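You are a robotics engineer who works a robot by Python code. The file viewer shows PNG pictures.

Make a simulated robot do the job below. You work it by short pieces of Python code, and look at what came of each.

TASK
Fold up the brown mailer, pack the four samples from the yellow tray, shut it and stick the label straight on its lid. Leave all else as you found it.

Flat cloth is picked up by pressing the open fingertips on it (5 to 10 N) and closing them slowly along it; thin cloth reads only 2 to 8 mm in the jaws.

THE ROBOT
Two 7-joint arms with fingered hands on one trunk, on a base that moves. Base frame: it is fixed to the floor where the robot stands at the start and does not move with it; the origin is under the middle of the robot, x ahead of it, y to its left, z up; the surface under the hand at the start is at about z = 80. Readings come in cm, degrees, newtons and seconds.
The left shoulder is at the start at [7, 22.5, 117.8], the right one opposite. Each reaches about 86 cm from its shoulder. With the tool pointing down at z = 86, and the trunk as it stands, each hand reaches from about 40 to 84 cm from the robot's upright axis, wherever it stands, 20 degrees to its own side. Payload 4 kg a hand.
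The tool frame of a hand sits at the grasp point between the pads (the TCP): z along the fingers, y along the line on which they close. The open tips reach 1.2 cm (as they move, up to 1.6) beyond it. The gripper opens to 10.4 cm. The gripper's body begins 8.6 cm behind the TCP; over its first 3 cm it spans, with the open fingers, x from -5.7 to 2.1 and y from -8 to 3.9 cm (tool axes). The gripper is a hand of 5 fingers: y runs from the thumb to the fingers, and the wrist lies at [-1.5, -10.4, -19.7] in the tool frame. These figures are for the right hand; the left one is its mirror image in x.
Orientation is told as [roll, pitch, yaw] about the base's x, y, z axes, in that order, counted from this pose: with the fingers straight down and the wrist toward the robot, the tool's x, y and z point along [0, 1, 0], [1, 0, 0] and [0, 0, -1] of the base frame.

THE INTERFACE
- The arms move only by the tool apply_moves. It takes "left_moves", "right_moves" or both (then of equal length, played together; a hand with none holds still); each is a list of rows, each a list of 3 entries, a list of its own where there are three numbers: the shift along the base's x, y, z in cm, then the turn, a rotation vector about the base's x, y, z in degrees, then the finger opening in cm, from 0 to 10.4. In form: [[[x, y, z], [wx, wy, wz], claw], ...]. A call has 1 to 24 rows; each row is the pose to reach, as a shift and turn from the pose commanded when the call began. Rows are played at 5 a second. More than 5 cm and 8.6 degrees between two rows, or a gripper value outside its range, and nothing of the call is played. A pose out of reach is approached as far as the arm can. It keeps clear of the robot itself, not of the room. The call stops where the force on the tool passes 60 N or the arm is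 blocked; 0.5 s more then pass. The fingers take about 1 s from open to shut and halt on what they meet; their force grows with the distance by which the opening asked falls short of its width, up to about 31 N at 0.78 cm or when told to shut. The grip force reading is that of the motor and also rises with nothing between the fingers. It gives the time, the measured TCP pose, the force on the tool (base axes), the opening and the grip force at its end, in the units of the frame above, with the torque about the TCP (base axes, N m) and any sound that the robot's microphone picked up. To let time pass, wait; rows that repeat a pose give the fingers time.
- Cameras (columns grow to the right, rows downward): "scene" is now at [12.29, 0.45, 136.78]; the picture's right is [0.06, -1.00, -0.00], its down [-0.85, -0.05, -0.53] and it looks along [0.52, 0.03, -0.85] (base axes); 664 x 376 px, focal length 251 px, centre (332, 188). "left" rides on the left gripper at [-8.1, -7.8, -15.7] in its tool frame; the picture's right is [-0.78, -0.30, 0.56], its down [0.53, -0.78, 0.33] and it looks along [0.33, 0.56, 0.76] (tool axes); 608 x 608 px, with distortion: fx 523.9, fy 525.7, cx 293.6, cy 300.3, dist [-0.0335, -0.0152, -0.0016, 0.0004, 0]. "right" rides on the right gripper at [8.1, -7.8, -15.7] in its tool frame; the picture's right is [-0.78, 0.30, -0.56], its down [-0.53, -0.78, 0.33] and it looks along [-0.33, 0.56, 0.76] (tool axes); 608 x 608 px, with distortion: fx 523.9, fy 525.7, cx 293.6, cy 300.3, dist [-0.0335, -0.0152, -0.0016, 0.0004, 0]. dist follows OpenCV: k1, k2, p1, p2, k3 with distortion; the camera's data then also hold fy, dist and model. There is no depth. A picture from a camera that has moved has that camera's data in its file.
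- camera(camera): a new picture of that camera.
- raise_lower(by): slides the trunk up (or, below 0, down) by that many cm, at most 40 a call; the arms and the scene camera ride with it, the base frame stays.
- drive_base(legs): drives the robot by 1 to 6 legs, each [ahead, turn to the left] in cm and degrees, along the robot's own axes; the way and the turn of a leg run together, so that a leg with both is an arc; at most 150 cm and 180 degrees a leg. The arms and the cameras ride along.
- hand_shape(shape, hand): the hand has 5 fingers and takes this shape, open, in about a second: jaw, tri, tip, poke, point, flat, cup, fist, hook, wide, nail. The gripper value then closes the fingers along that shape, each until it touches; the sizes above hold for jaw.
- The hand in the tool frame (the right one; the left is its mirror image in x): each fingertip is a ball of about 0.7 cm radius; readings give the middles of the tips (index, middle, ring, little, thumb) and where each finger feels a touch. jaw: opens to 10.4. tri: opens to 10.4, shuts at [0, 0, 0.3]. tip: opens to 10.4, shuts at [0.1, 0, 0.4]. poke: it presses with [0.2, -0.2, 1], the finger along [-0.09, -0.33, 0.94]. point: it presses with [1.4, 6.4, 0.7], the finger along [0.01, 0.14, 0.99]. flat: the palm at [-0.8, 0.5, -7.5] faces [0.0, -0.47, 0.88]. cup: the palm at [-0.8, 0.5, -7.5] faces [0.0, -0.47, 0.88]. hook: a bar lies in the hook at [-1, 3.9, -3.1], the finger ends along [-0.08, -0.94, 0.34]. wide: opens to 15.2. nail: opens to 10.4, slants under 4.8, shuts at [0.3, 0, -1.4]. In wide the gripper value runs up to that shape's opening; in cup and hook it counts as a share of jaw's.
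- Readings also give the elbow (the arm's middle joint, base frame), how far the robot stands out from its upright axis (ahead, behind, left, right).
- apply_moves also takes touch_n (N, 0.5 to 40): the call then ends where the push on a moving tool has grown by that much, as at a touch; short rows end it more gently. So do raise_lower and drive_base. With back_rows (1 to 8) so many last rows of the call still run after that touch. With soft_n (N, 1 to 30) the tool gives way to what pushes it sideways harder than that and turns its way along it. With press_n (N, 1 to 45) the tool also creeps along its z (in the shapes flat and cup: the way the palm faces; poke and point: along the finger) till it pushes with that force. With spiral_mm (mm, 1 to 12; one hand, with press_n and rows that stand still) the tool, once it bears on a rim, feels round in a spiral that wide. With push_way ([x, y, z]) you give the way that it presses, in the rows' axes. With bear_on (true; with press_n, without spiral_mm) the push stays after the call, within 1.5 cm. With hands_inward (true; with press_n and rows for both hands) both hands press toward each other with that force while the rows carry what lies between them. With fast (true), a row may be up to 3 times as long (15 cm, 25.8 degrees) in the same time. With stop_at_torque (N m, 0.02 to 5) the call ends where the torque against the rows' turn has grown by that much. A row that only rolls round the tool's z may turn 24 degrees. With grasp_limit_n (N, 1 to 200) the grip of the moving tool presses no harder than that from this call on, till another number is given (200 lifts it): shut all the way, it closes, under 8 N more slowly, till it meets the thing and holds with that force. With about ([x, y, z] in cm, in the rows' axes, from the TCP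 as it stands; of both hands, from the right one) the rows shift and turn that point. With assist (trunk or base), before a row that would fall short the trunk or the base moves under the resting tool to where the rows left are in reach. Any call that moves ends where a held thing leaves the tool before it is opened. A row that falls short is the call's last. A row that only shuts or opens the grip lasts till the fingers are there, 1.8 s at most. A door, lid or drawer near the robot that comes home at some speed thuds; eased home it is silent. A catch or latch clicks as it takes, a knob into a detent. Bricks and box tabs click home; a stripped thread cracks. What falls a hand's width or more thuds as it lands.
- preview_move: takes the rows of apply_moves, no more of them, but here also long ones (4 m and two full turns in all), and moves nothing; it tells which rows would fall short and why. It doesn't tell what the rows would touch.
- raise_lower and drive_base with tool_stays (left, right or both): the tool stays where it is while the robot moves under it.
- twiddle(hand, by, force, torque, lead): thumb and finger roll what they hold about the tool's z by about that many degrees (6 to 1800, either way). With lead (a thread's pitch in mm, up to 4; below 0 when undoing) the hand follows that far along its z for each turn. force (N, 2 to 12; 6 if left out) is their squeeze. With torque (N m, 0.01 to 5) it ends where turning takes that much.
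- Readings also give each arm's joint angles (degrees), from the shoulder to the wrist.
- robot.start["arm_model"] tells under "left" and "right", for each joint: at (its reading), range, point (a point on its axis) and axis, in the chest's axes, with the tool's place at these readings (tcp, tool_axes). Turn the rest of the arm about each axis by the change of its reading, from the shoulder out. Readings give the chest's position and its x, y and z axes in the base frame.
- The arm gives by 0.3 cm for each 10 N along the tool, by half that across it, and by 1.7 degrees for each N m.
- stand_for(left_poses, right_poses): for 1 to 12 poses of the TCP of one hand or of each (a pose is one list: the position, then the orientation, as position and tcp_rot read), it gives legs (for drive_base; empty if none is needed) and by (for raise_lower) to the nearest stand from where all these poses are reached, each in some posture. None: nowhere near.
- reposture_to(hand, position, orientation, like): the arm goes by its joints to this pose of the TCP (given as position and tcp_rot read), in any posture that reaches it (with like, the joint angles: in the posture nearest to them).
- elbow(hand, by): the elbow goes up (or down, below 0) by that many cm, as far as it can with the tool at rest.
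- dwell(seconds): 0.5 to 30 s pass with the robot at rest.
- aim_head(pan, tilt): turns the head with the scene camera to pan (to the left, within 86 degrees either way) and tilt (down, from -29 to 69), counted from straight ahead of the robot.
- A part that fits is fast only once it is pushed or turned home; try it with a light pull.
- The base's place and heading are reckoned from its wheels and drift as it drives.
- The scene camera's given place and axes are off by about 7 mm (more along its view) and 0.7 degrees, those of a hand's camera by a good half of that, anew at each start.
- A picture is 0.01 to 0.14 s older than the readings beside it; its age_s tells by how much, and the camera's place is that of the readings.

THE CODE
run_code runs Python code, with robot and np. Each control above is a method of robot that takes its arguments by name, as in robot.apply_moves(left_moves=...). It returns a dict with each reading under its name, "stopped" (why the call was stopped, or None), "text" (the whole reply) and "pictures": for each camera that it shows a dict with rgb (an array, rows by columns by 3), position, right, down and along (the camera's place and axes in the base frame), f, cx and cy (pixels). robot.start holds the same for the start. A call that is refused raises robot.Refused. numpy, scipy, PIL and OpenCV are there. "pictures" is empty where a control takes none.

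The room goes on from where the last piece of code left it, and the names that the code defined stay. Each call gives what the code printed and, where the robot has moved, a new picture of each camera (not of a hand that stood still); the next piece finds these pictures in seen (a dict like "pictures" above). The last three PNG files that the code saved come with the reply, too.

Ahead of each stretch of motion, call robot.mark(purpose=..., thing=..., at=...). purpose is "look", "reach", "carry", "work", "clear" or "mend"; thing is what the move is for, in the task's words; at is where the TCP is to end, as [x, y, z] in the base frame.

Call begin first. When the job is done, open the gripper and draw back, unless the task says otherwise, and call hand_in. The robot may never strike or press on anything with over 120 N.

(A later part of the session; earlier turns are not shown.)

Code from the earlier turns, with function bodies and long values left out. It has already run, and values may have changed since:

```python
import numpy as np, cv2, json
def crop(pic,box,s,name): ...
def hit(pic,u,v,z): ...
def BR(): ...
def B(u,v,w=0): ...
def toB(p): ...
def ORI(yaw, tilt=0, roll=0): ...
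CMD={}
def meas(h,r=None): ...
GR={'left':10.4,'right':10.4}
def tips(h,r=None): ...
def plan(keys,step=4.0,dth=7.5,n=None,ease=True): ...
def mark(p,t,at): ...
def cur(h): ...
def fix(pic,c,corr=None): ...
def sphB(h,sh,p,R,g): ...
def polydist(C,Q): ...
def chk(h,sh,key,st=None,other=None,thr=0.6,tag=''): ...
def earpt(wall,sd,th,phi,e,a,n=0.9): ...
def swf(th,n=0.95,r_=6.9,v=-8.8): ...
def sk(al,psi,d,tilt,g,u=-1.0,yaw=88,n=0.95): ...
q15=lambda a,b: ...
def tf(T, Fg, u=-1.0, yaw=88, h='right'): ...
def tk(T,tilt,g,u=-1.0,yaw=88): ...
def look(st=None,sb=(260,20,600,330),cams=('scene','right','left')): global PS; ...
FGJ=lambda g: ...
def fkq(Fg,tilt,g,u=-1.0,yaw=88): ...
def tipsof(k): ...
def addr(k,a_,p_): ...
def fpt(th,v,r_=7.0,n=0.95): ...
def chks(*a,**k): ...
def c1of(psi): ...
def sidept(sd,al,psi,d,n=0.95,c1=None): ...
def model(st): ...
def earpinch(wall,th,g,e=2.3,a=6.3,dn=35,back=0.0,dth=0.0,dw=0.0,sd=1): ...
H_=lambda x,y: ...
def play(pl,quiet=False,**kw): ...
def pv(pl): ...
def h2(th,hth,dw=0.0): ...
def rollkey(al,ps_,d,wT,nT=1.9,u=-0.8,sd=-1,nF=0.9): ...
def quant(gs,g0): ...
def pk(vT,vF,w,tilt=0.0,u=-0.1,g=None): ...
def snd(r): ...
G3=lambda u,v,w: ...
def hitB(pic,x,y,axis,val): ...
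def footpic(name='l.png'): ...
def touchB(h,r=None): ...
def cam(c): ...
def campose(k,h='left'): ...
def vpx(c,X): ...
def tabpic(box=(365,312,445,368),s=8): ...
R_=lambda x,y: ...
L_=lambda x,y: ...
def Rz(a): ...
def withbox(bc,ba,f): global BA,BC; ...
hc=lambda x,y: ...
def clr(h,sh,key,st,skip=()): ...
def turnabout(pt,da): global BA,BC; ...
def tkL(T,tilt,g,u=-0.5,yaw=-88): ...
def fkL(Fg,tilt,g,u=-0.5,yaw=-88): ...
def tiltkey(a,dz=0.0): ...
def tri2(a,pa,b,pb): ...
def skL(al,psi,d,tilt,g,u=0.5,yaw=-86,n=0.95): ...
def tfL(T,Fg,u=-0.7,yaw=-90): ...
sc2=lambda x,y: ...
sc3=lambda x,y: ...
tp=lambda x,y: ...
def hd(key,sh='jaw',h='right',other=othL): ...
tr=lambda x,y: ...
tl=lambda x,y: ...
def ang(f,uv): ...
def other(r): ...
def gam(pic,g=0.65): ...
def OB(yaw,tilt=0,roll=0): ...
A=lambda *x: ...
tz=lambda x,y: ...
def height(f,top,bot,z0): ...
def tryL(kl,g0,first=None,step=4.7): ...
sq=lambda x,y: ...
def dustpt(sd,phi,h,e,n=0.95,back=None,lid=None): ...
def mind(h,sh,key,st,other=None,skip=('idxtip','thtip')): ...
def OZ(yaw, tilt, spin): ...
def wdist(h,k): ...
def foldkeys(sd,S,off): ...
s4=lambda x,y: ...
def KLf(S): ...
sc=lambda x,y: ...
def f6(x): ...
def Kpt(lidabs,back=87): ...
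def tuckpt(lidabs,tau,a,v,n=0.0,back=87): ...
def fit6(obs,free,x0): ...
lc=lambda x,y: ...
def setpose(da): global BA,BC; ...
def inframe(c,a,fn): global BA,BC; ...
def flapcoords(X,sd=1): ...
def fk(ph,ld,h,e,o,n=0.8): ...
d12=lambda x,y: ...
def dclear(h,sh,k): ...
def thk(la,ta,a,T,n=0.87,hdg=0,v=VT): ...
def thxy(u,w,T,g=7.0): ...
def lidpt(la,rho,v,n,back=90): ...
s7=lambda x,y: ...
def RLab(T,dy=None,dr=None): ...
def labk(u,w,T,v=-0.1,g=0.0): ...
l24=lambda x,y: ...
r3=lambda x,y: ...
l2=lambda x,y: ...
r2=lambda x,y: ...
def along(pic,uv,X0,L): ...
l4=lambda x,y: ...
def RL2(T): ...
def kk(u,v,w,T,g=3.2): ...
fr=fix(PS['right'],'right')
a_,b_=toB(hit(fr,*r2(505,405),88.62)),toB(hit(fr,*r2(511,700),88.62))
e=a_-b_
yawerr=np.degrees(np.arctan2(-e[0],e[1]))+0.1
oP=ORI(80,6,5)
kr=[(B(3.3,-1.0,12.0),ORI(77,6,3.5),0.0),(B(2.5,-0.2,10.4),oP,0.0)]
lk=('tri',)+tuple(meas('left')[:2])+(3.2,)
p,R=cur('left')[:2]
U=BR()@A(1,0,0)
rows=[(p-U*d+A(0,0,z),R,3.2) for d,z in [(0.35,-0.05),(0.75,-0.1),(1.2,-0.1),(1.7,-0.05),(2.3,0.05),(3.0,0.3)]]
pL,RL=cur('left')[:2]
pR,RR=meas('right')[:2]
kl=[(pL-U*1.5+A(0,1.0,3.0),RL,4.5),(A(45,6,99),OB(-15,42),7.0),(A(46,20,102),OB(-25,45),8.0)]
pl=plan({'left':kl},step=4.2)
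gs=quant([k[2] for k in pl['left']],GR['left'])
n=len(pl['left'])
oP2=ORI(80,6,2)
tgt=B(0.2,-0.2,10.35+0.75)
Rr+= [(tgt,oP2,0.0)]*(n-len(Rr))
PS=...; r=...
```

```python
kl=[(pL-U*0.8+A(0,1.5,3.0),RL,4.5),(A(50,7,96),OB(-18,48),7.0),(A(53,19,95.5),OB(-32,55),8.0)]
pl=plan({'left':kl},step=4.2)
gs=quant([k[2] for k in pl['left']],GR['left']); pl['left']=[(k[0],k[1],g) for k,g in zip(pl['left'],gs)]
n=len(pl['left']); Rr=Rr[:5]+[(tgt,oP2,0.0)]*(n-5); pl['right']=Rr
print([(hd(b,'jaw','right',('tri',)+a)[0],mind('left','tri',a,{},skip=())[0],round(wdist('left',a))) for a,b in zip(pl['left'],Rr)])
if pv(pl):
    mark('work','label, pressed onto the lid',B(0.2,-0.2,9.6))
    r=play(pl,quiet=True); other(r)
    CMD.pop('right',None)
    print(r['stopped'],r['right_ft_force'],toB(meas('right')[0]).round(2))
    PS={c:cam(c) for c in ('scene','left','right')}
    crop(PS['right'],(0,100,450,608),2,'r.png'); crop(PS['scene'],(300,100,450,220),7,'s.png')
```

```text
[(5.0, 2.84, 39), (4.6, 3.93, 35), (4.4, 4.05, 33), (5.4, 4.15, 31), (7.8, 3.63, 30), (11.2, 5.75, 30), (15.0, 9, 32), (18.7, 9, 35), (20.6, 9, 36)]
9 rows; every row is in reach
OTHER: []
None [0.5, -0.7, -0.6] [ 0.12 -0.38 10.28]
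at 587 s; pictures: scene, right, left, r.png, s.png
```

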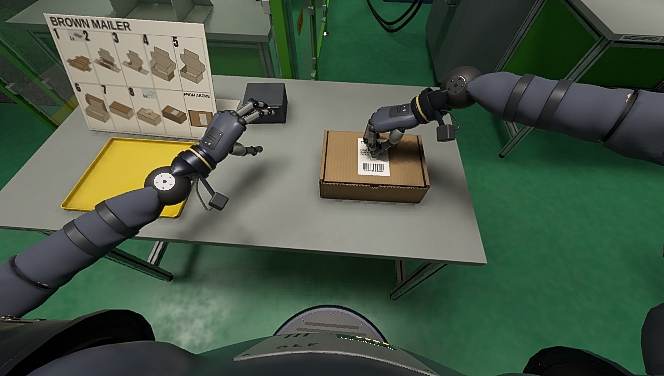

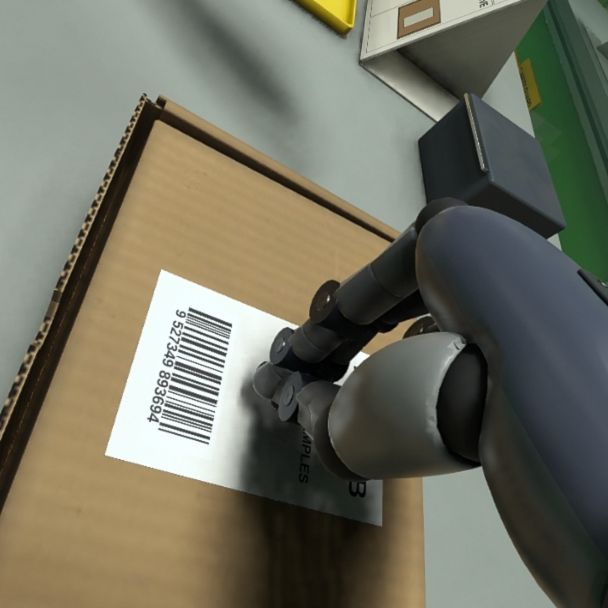

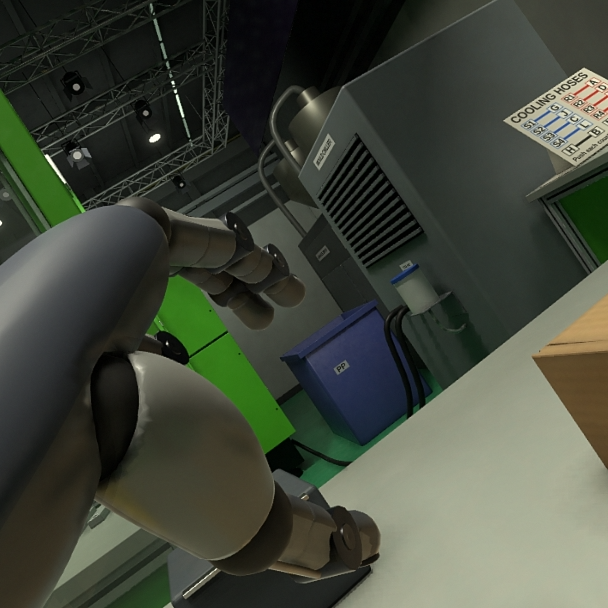

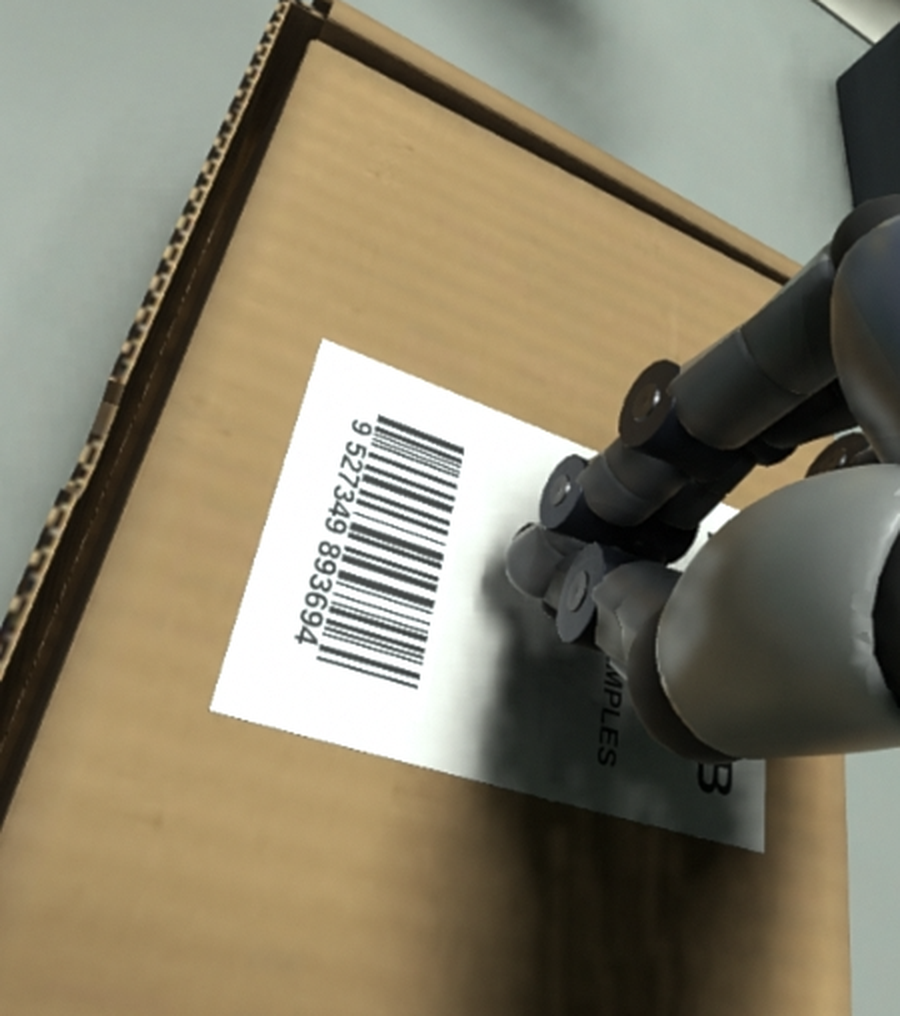

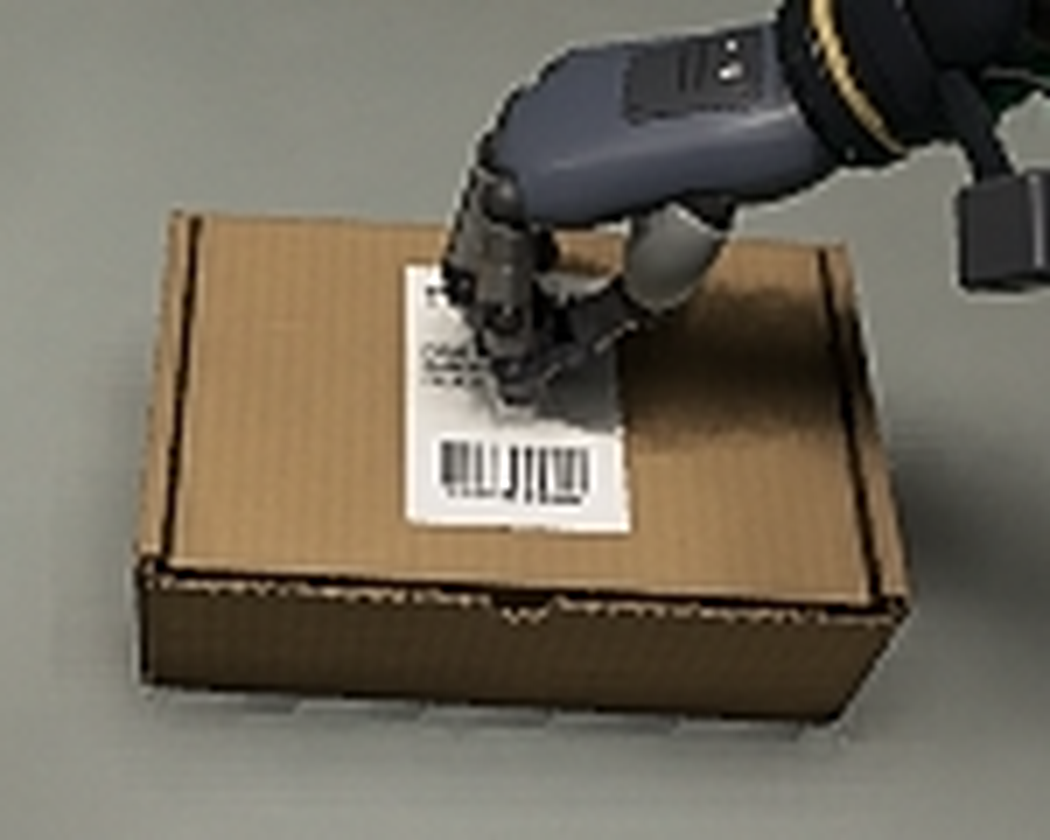

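```python
seq=[(0.2,9.75),(0.2,9.3),(0.2,8.95),(0.2,8.95),(0.2,8.95),(0.2,8.95),(0.2,9.6),(0.1,10.3),(-1.6,10.7),(-3.3,10.3),(-3.5,9.7),(-3.5,9.2),(-3.5,8.87),(-3.5,8.87),(-3.5,8.87),(-3.5,8.87)]
rows=[(B(u,-0.3,w),oP2,0.0) for u,w in seq]
pl={'right':rows}
if pv(pl):
    mark('work','label, pressed onto the lid',B(-3.5,-0.3,9.5))
    r=play(pl,quiet=True); other(r)
    print(r['stopped'],r['right_ft_force'],r['right_ft_torque'],toB(tips('right')).round(2),[l for l in r['text'].split('\n') if 'mean' in l or 'heard' in l])
    PS={c:cam(c) for c in ('scene','left','right')}
    crop(PS['right'],(0,100,450,608),2,'r.png'); crop(PS['scene'],(300,100,450,220),7,'s.png')
```

```text
16 rows; every row is in reach
OTHER: []
None [-0.7, 0.9, 8.9] [-0.03, -0.12, 0.0] [[-4.19  0.07  8.9 ]
 [-2.76 -0.26  9.12]
 [-0.89 -0.58  9.26]
 [ 0.81 -0.68 10.43]
 [-3.56 -0.1   9.22]] ['left_mean force: [-0.27, 0.06, 0.02]', 'right_mean force: [-0.73, 0.57, 8.98]']
at 591 s; pictures: scene, right, r.png, s.png
```

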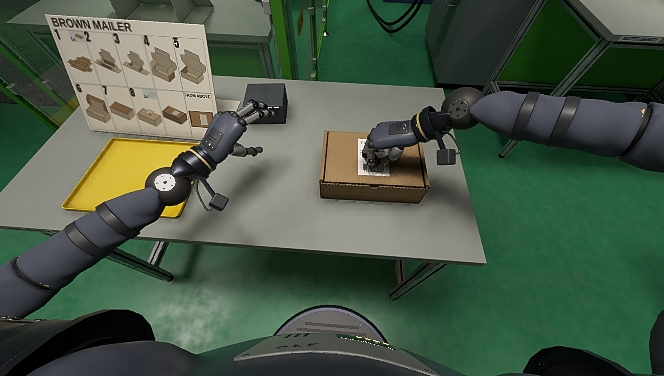

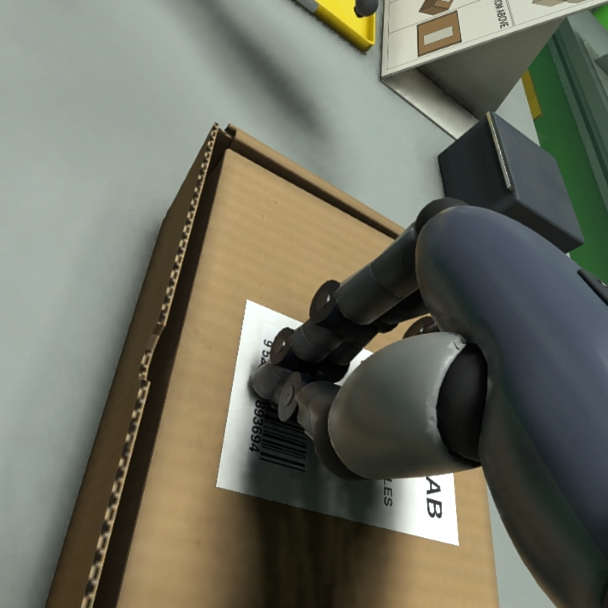

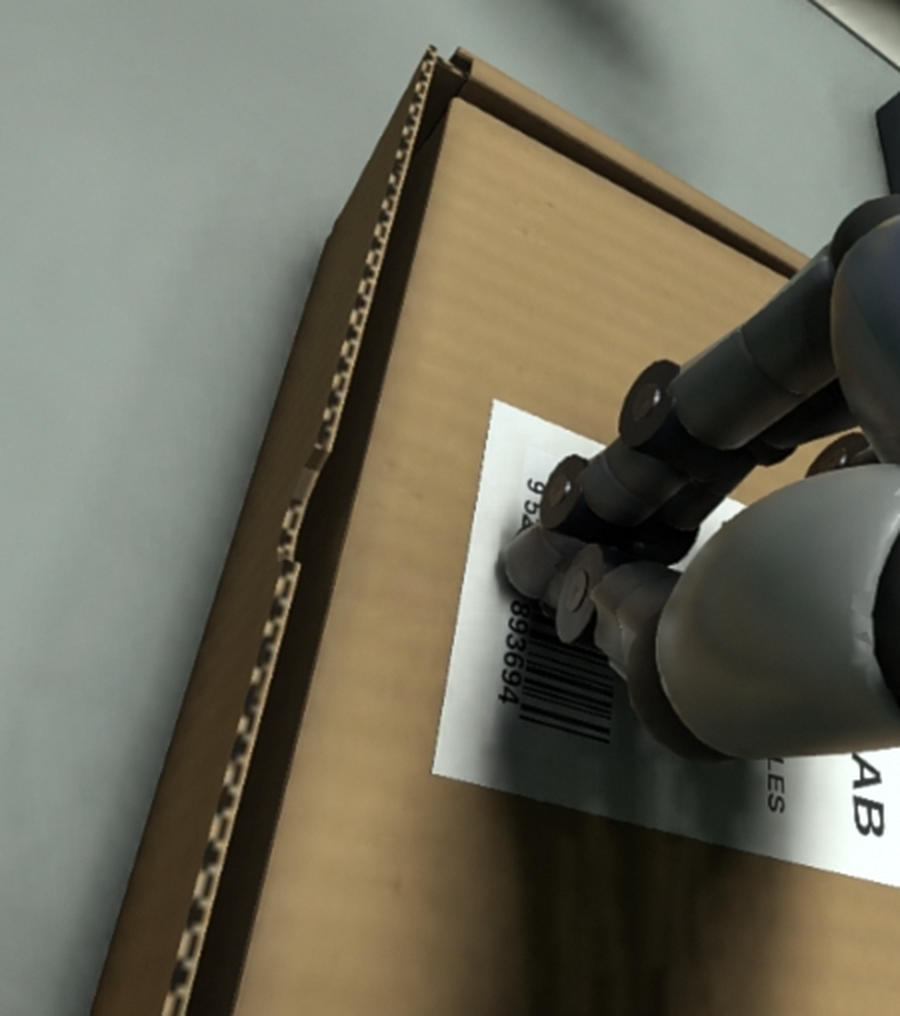

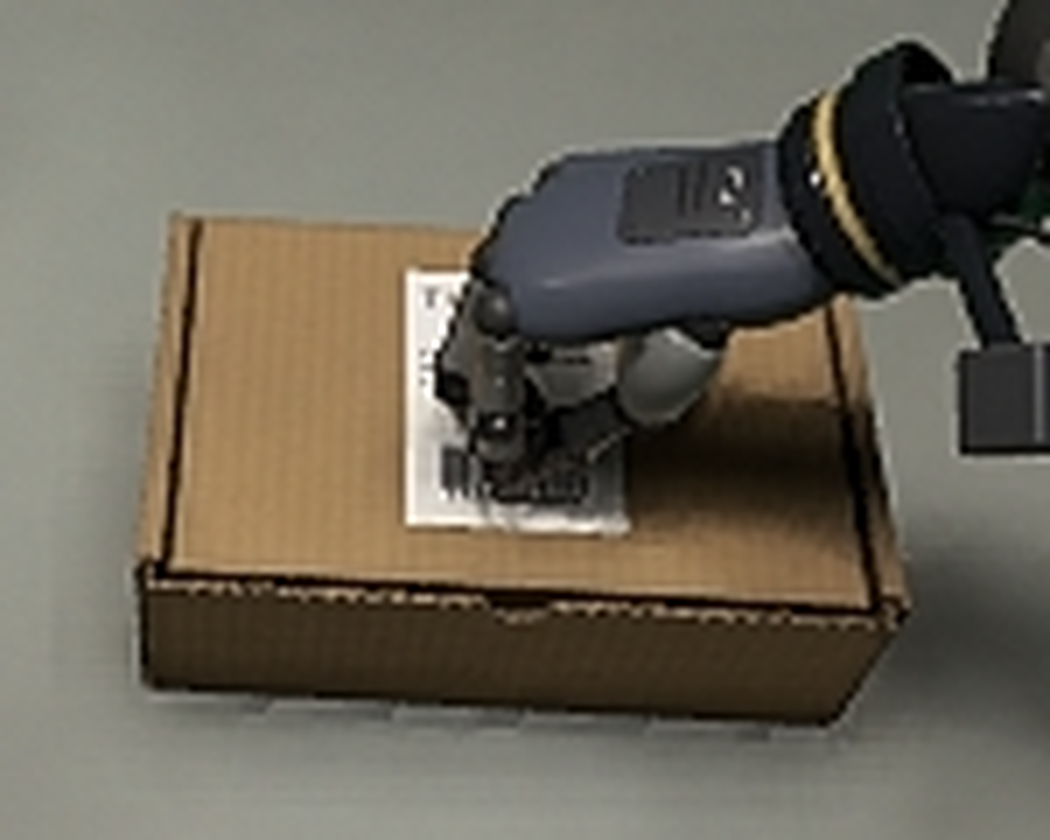

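```python
p0,R_=cur('right')
pdn=p0+A(0,0,-0.4)
k1=(B(-3.5,-0.3,12.5),R_,0.0)
k2=(B(-1.0,-8,18),ORI(75,12,2),4.0)
k3=(B(2,-20,22),ORI(65,20,0),8.0)
print([round(wdist('right',k),1) for k in (k1,k2,k3)])
pl_out=plan({'right':[k1,k2,k3]})
print(len(pl_out['right']))
pv(pl_out)
print([round(x[2],2) for x in pl_out['right']])
```

```text
[np.float64(43.6), np.float64(44.6), np.float64(47.8)]
8
8 rows; every row is in reach
[0.0, 1.07, 2.49, 3.84, 5.09, 6.27, 7.43, 8.0]
at 591 s; pictures: scene
```

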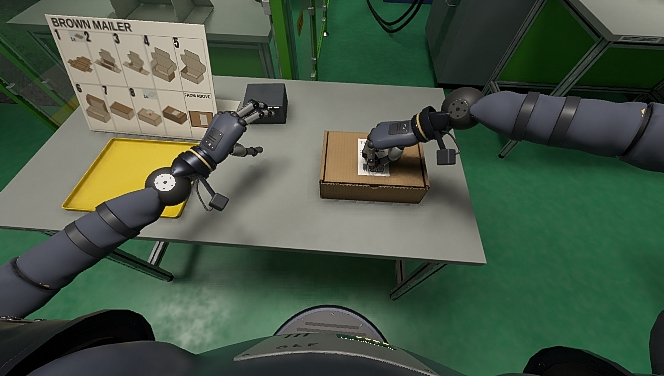

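```python
mark('work','label',pdn)
r=play({'right':[(p0+A(0,0,-0.2),R_,0.0)]+[(pdn,R_,0.0)]*4},quiet=True)
print(r['right_position'],r['right_ft_force'],r['stopped'])
import re
print([l for l in r['text'].splitlines() if 'sound' in l or 'heard' in l or 'mean' in l])
pl_out=plan({'right':[k1,k2,k3]})
gs=quant([x[2] for x in pl_out['right']],0.0)
pl_out={'right':[(x[0],x[1],g) for x,g in zip(pl_out['right'],gs)]}
print([ (np.round(toB(x[0]),1).tolist(),round(x[2],1)) for x in pl_out['right']])
mark('clear','label',k3[0])
r=play(pl_out,quiet=True)
print(r['text'])
```

```text
[49.49, -7.76, 89.24] [-1.5, -2.1, 15.9] None
['left_mean force: [0.32, 0.01, -0.05]', 'right_mean force: [-1.66, -1.26, 15.99]']
[([-3.5, -0.3, 10.4], 0.0), ([-3.3, -1.0, 14.1], 0.9), ([-2.2, -4.1, 16.2], 2.4), ([-1.1, -7.5, 17.8], 3.8), ([-0.2, -10.9, 19.3], 5.0), ([0.7, -14.5, 20.6], 6.2), ([1.6, -18.1, 21.6], 7.4), ([2.0, -20.0, 22.0], 8.0)]
clock: 594.0
left_position: [53.11, 19.1, 95.5]
left_tcp_rot: [-0.1, -54.8, -32.1]
left_ft_force: [1.8, -0.1, 0.5]
left_ft_torque: [0.02, 0.0, 0.0]
left_gripper_width: 7.85
left_gripper_force: 0.1
left_shape: tri
left_fingertips: [[-0.91, 4.63, 0.35], [0.77, 4.6, 0.34], [2.44, -0.71, -5.61], [3.67, -0.75, -6.04], [-0.01, -4.63, 0.24]]
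left_joint angles: [2.1, 56.7, -25.1, 118.7, -68.1, -5.9, 118.6]
left_elbow: [9.37, 49.54, 100.04]
right_position: [55.48, -27.33, 101.99]
right_tcp_rot: [0.0, -20.2, 66.0]
right_ft_force: [0.2, -0.1, -0.3]
right_ft_torque: [-0.02, -0.04, 0.01]
right_gripper_width: 8.09
right_gripper_force: 0.1
right_shape: jaw
right_fingertips: [[0.56, 4.58, 0.36], [-1.15, 4.59, 0.55], [-2.76, 4.52, 0.06], [-4.15, 4.49, -1.38], [-0.01, -4.63, 0.32]]
right_joint angles: [88.6, 69.3, -91.8, 90.7, 138.7, -51.1, -64.1]
right_elbow: [20.64, -52.53, 118.71]
right joints allow a turn about the tool's z of: [30.0, -130.0]
trunk travel left (down, up): [-68.3, 25.7]
robot x, y, heading: [0.06, -0.22, -0.1]
stands out: [61.9, 27.0, 57.7, 58.9]
chest position: [0.07, 0.14, 119.0]
chest axes: [[1.0, 0.0, -0.0003], [0.0, 1.0, -0.0001], [0.0003, 0.0001, 1.0]]
head pan, tilt: [3.6, 58.3]
at 594 s; pictures: scene, right
```

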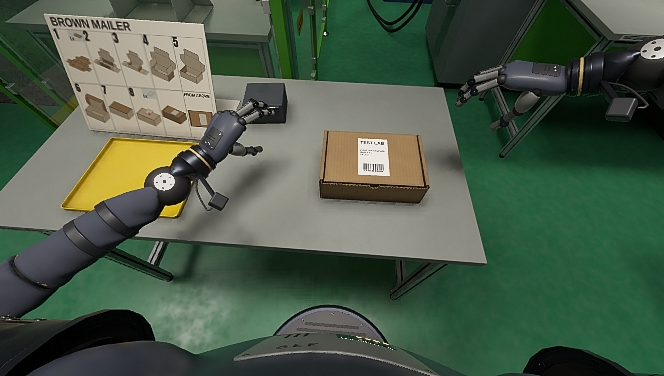

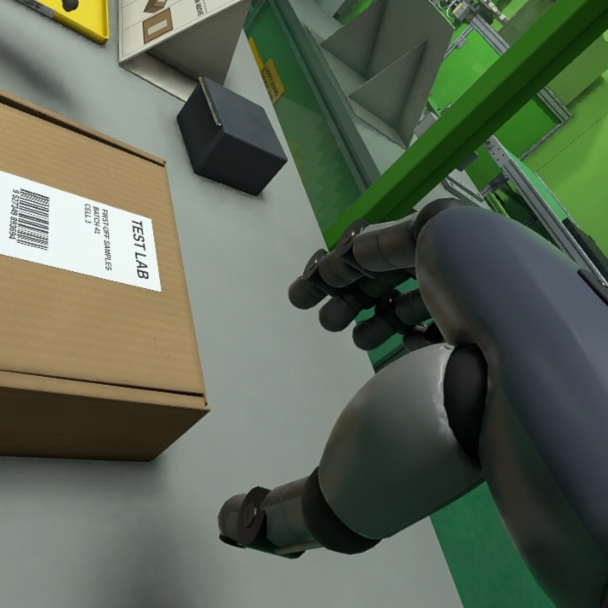

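```python
s=cam('scene'); l=cam('left')
crop(s,(300,110,450,220),7,'a.png')
crop(s,(40,5,230,145),6,'b.png')
from PIL import Image
Image.fromarray(l['rgb']).save('c.png')
```

```text
at 594 s; pictures: a.png, b.png, c.png
```

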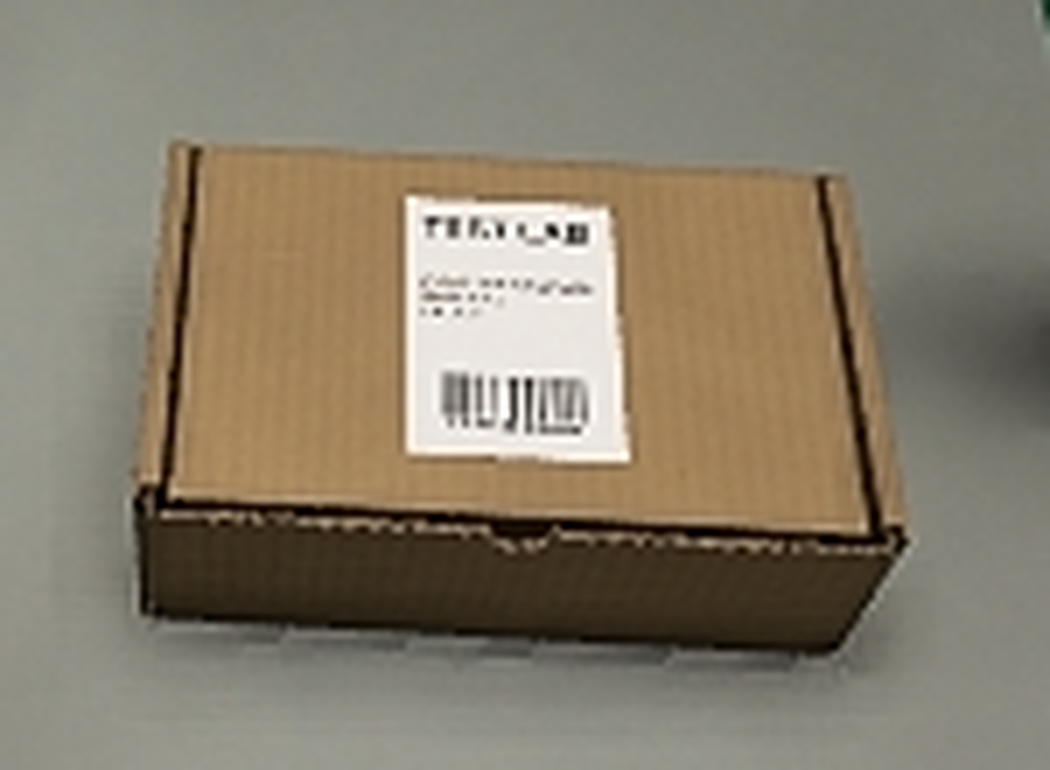

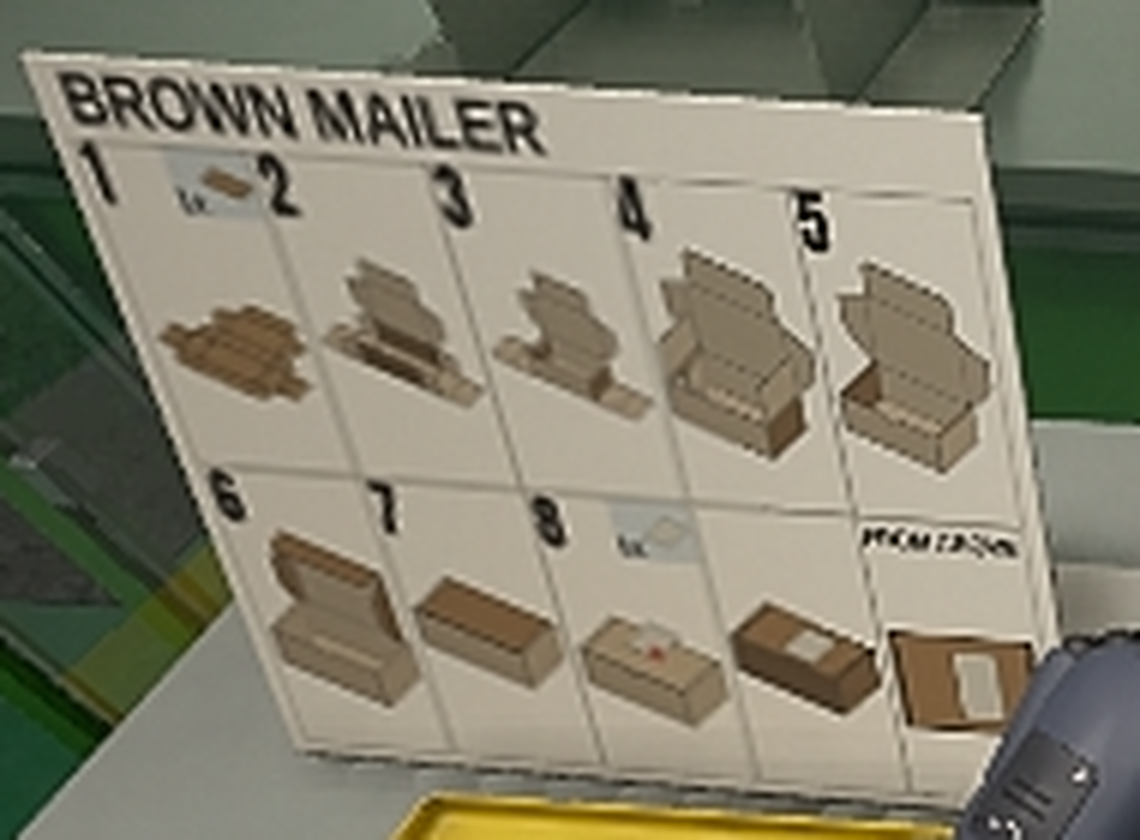

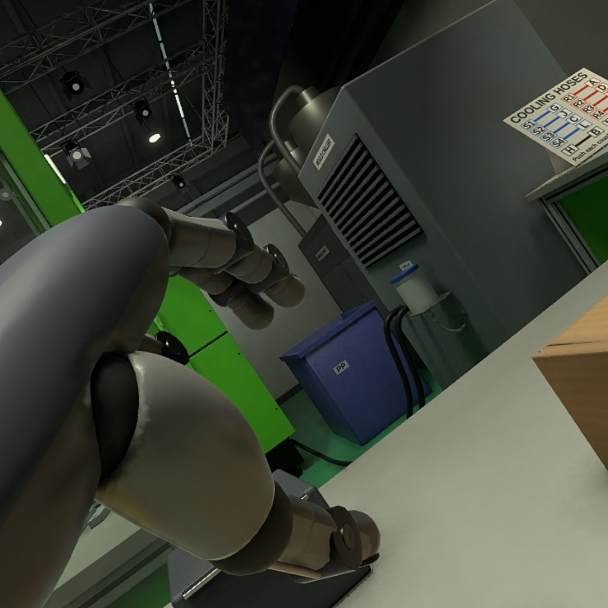

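Request:
hand_in()

```text
Handed in.
```

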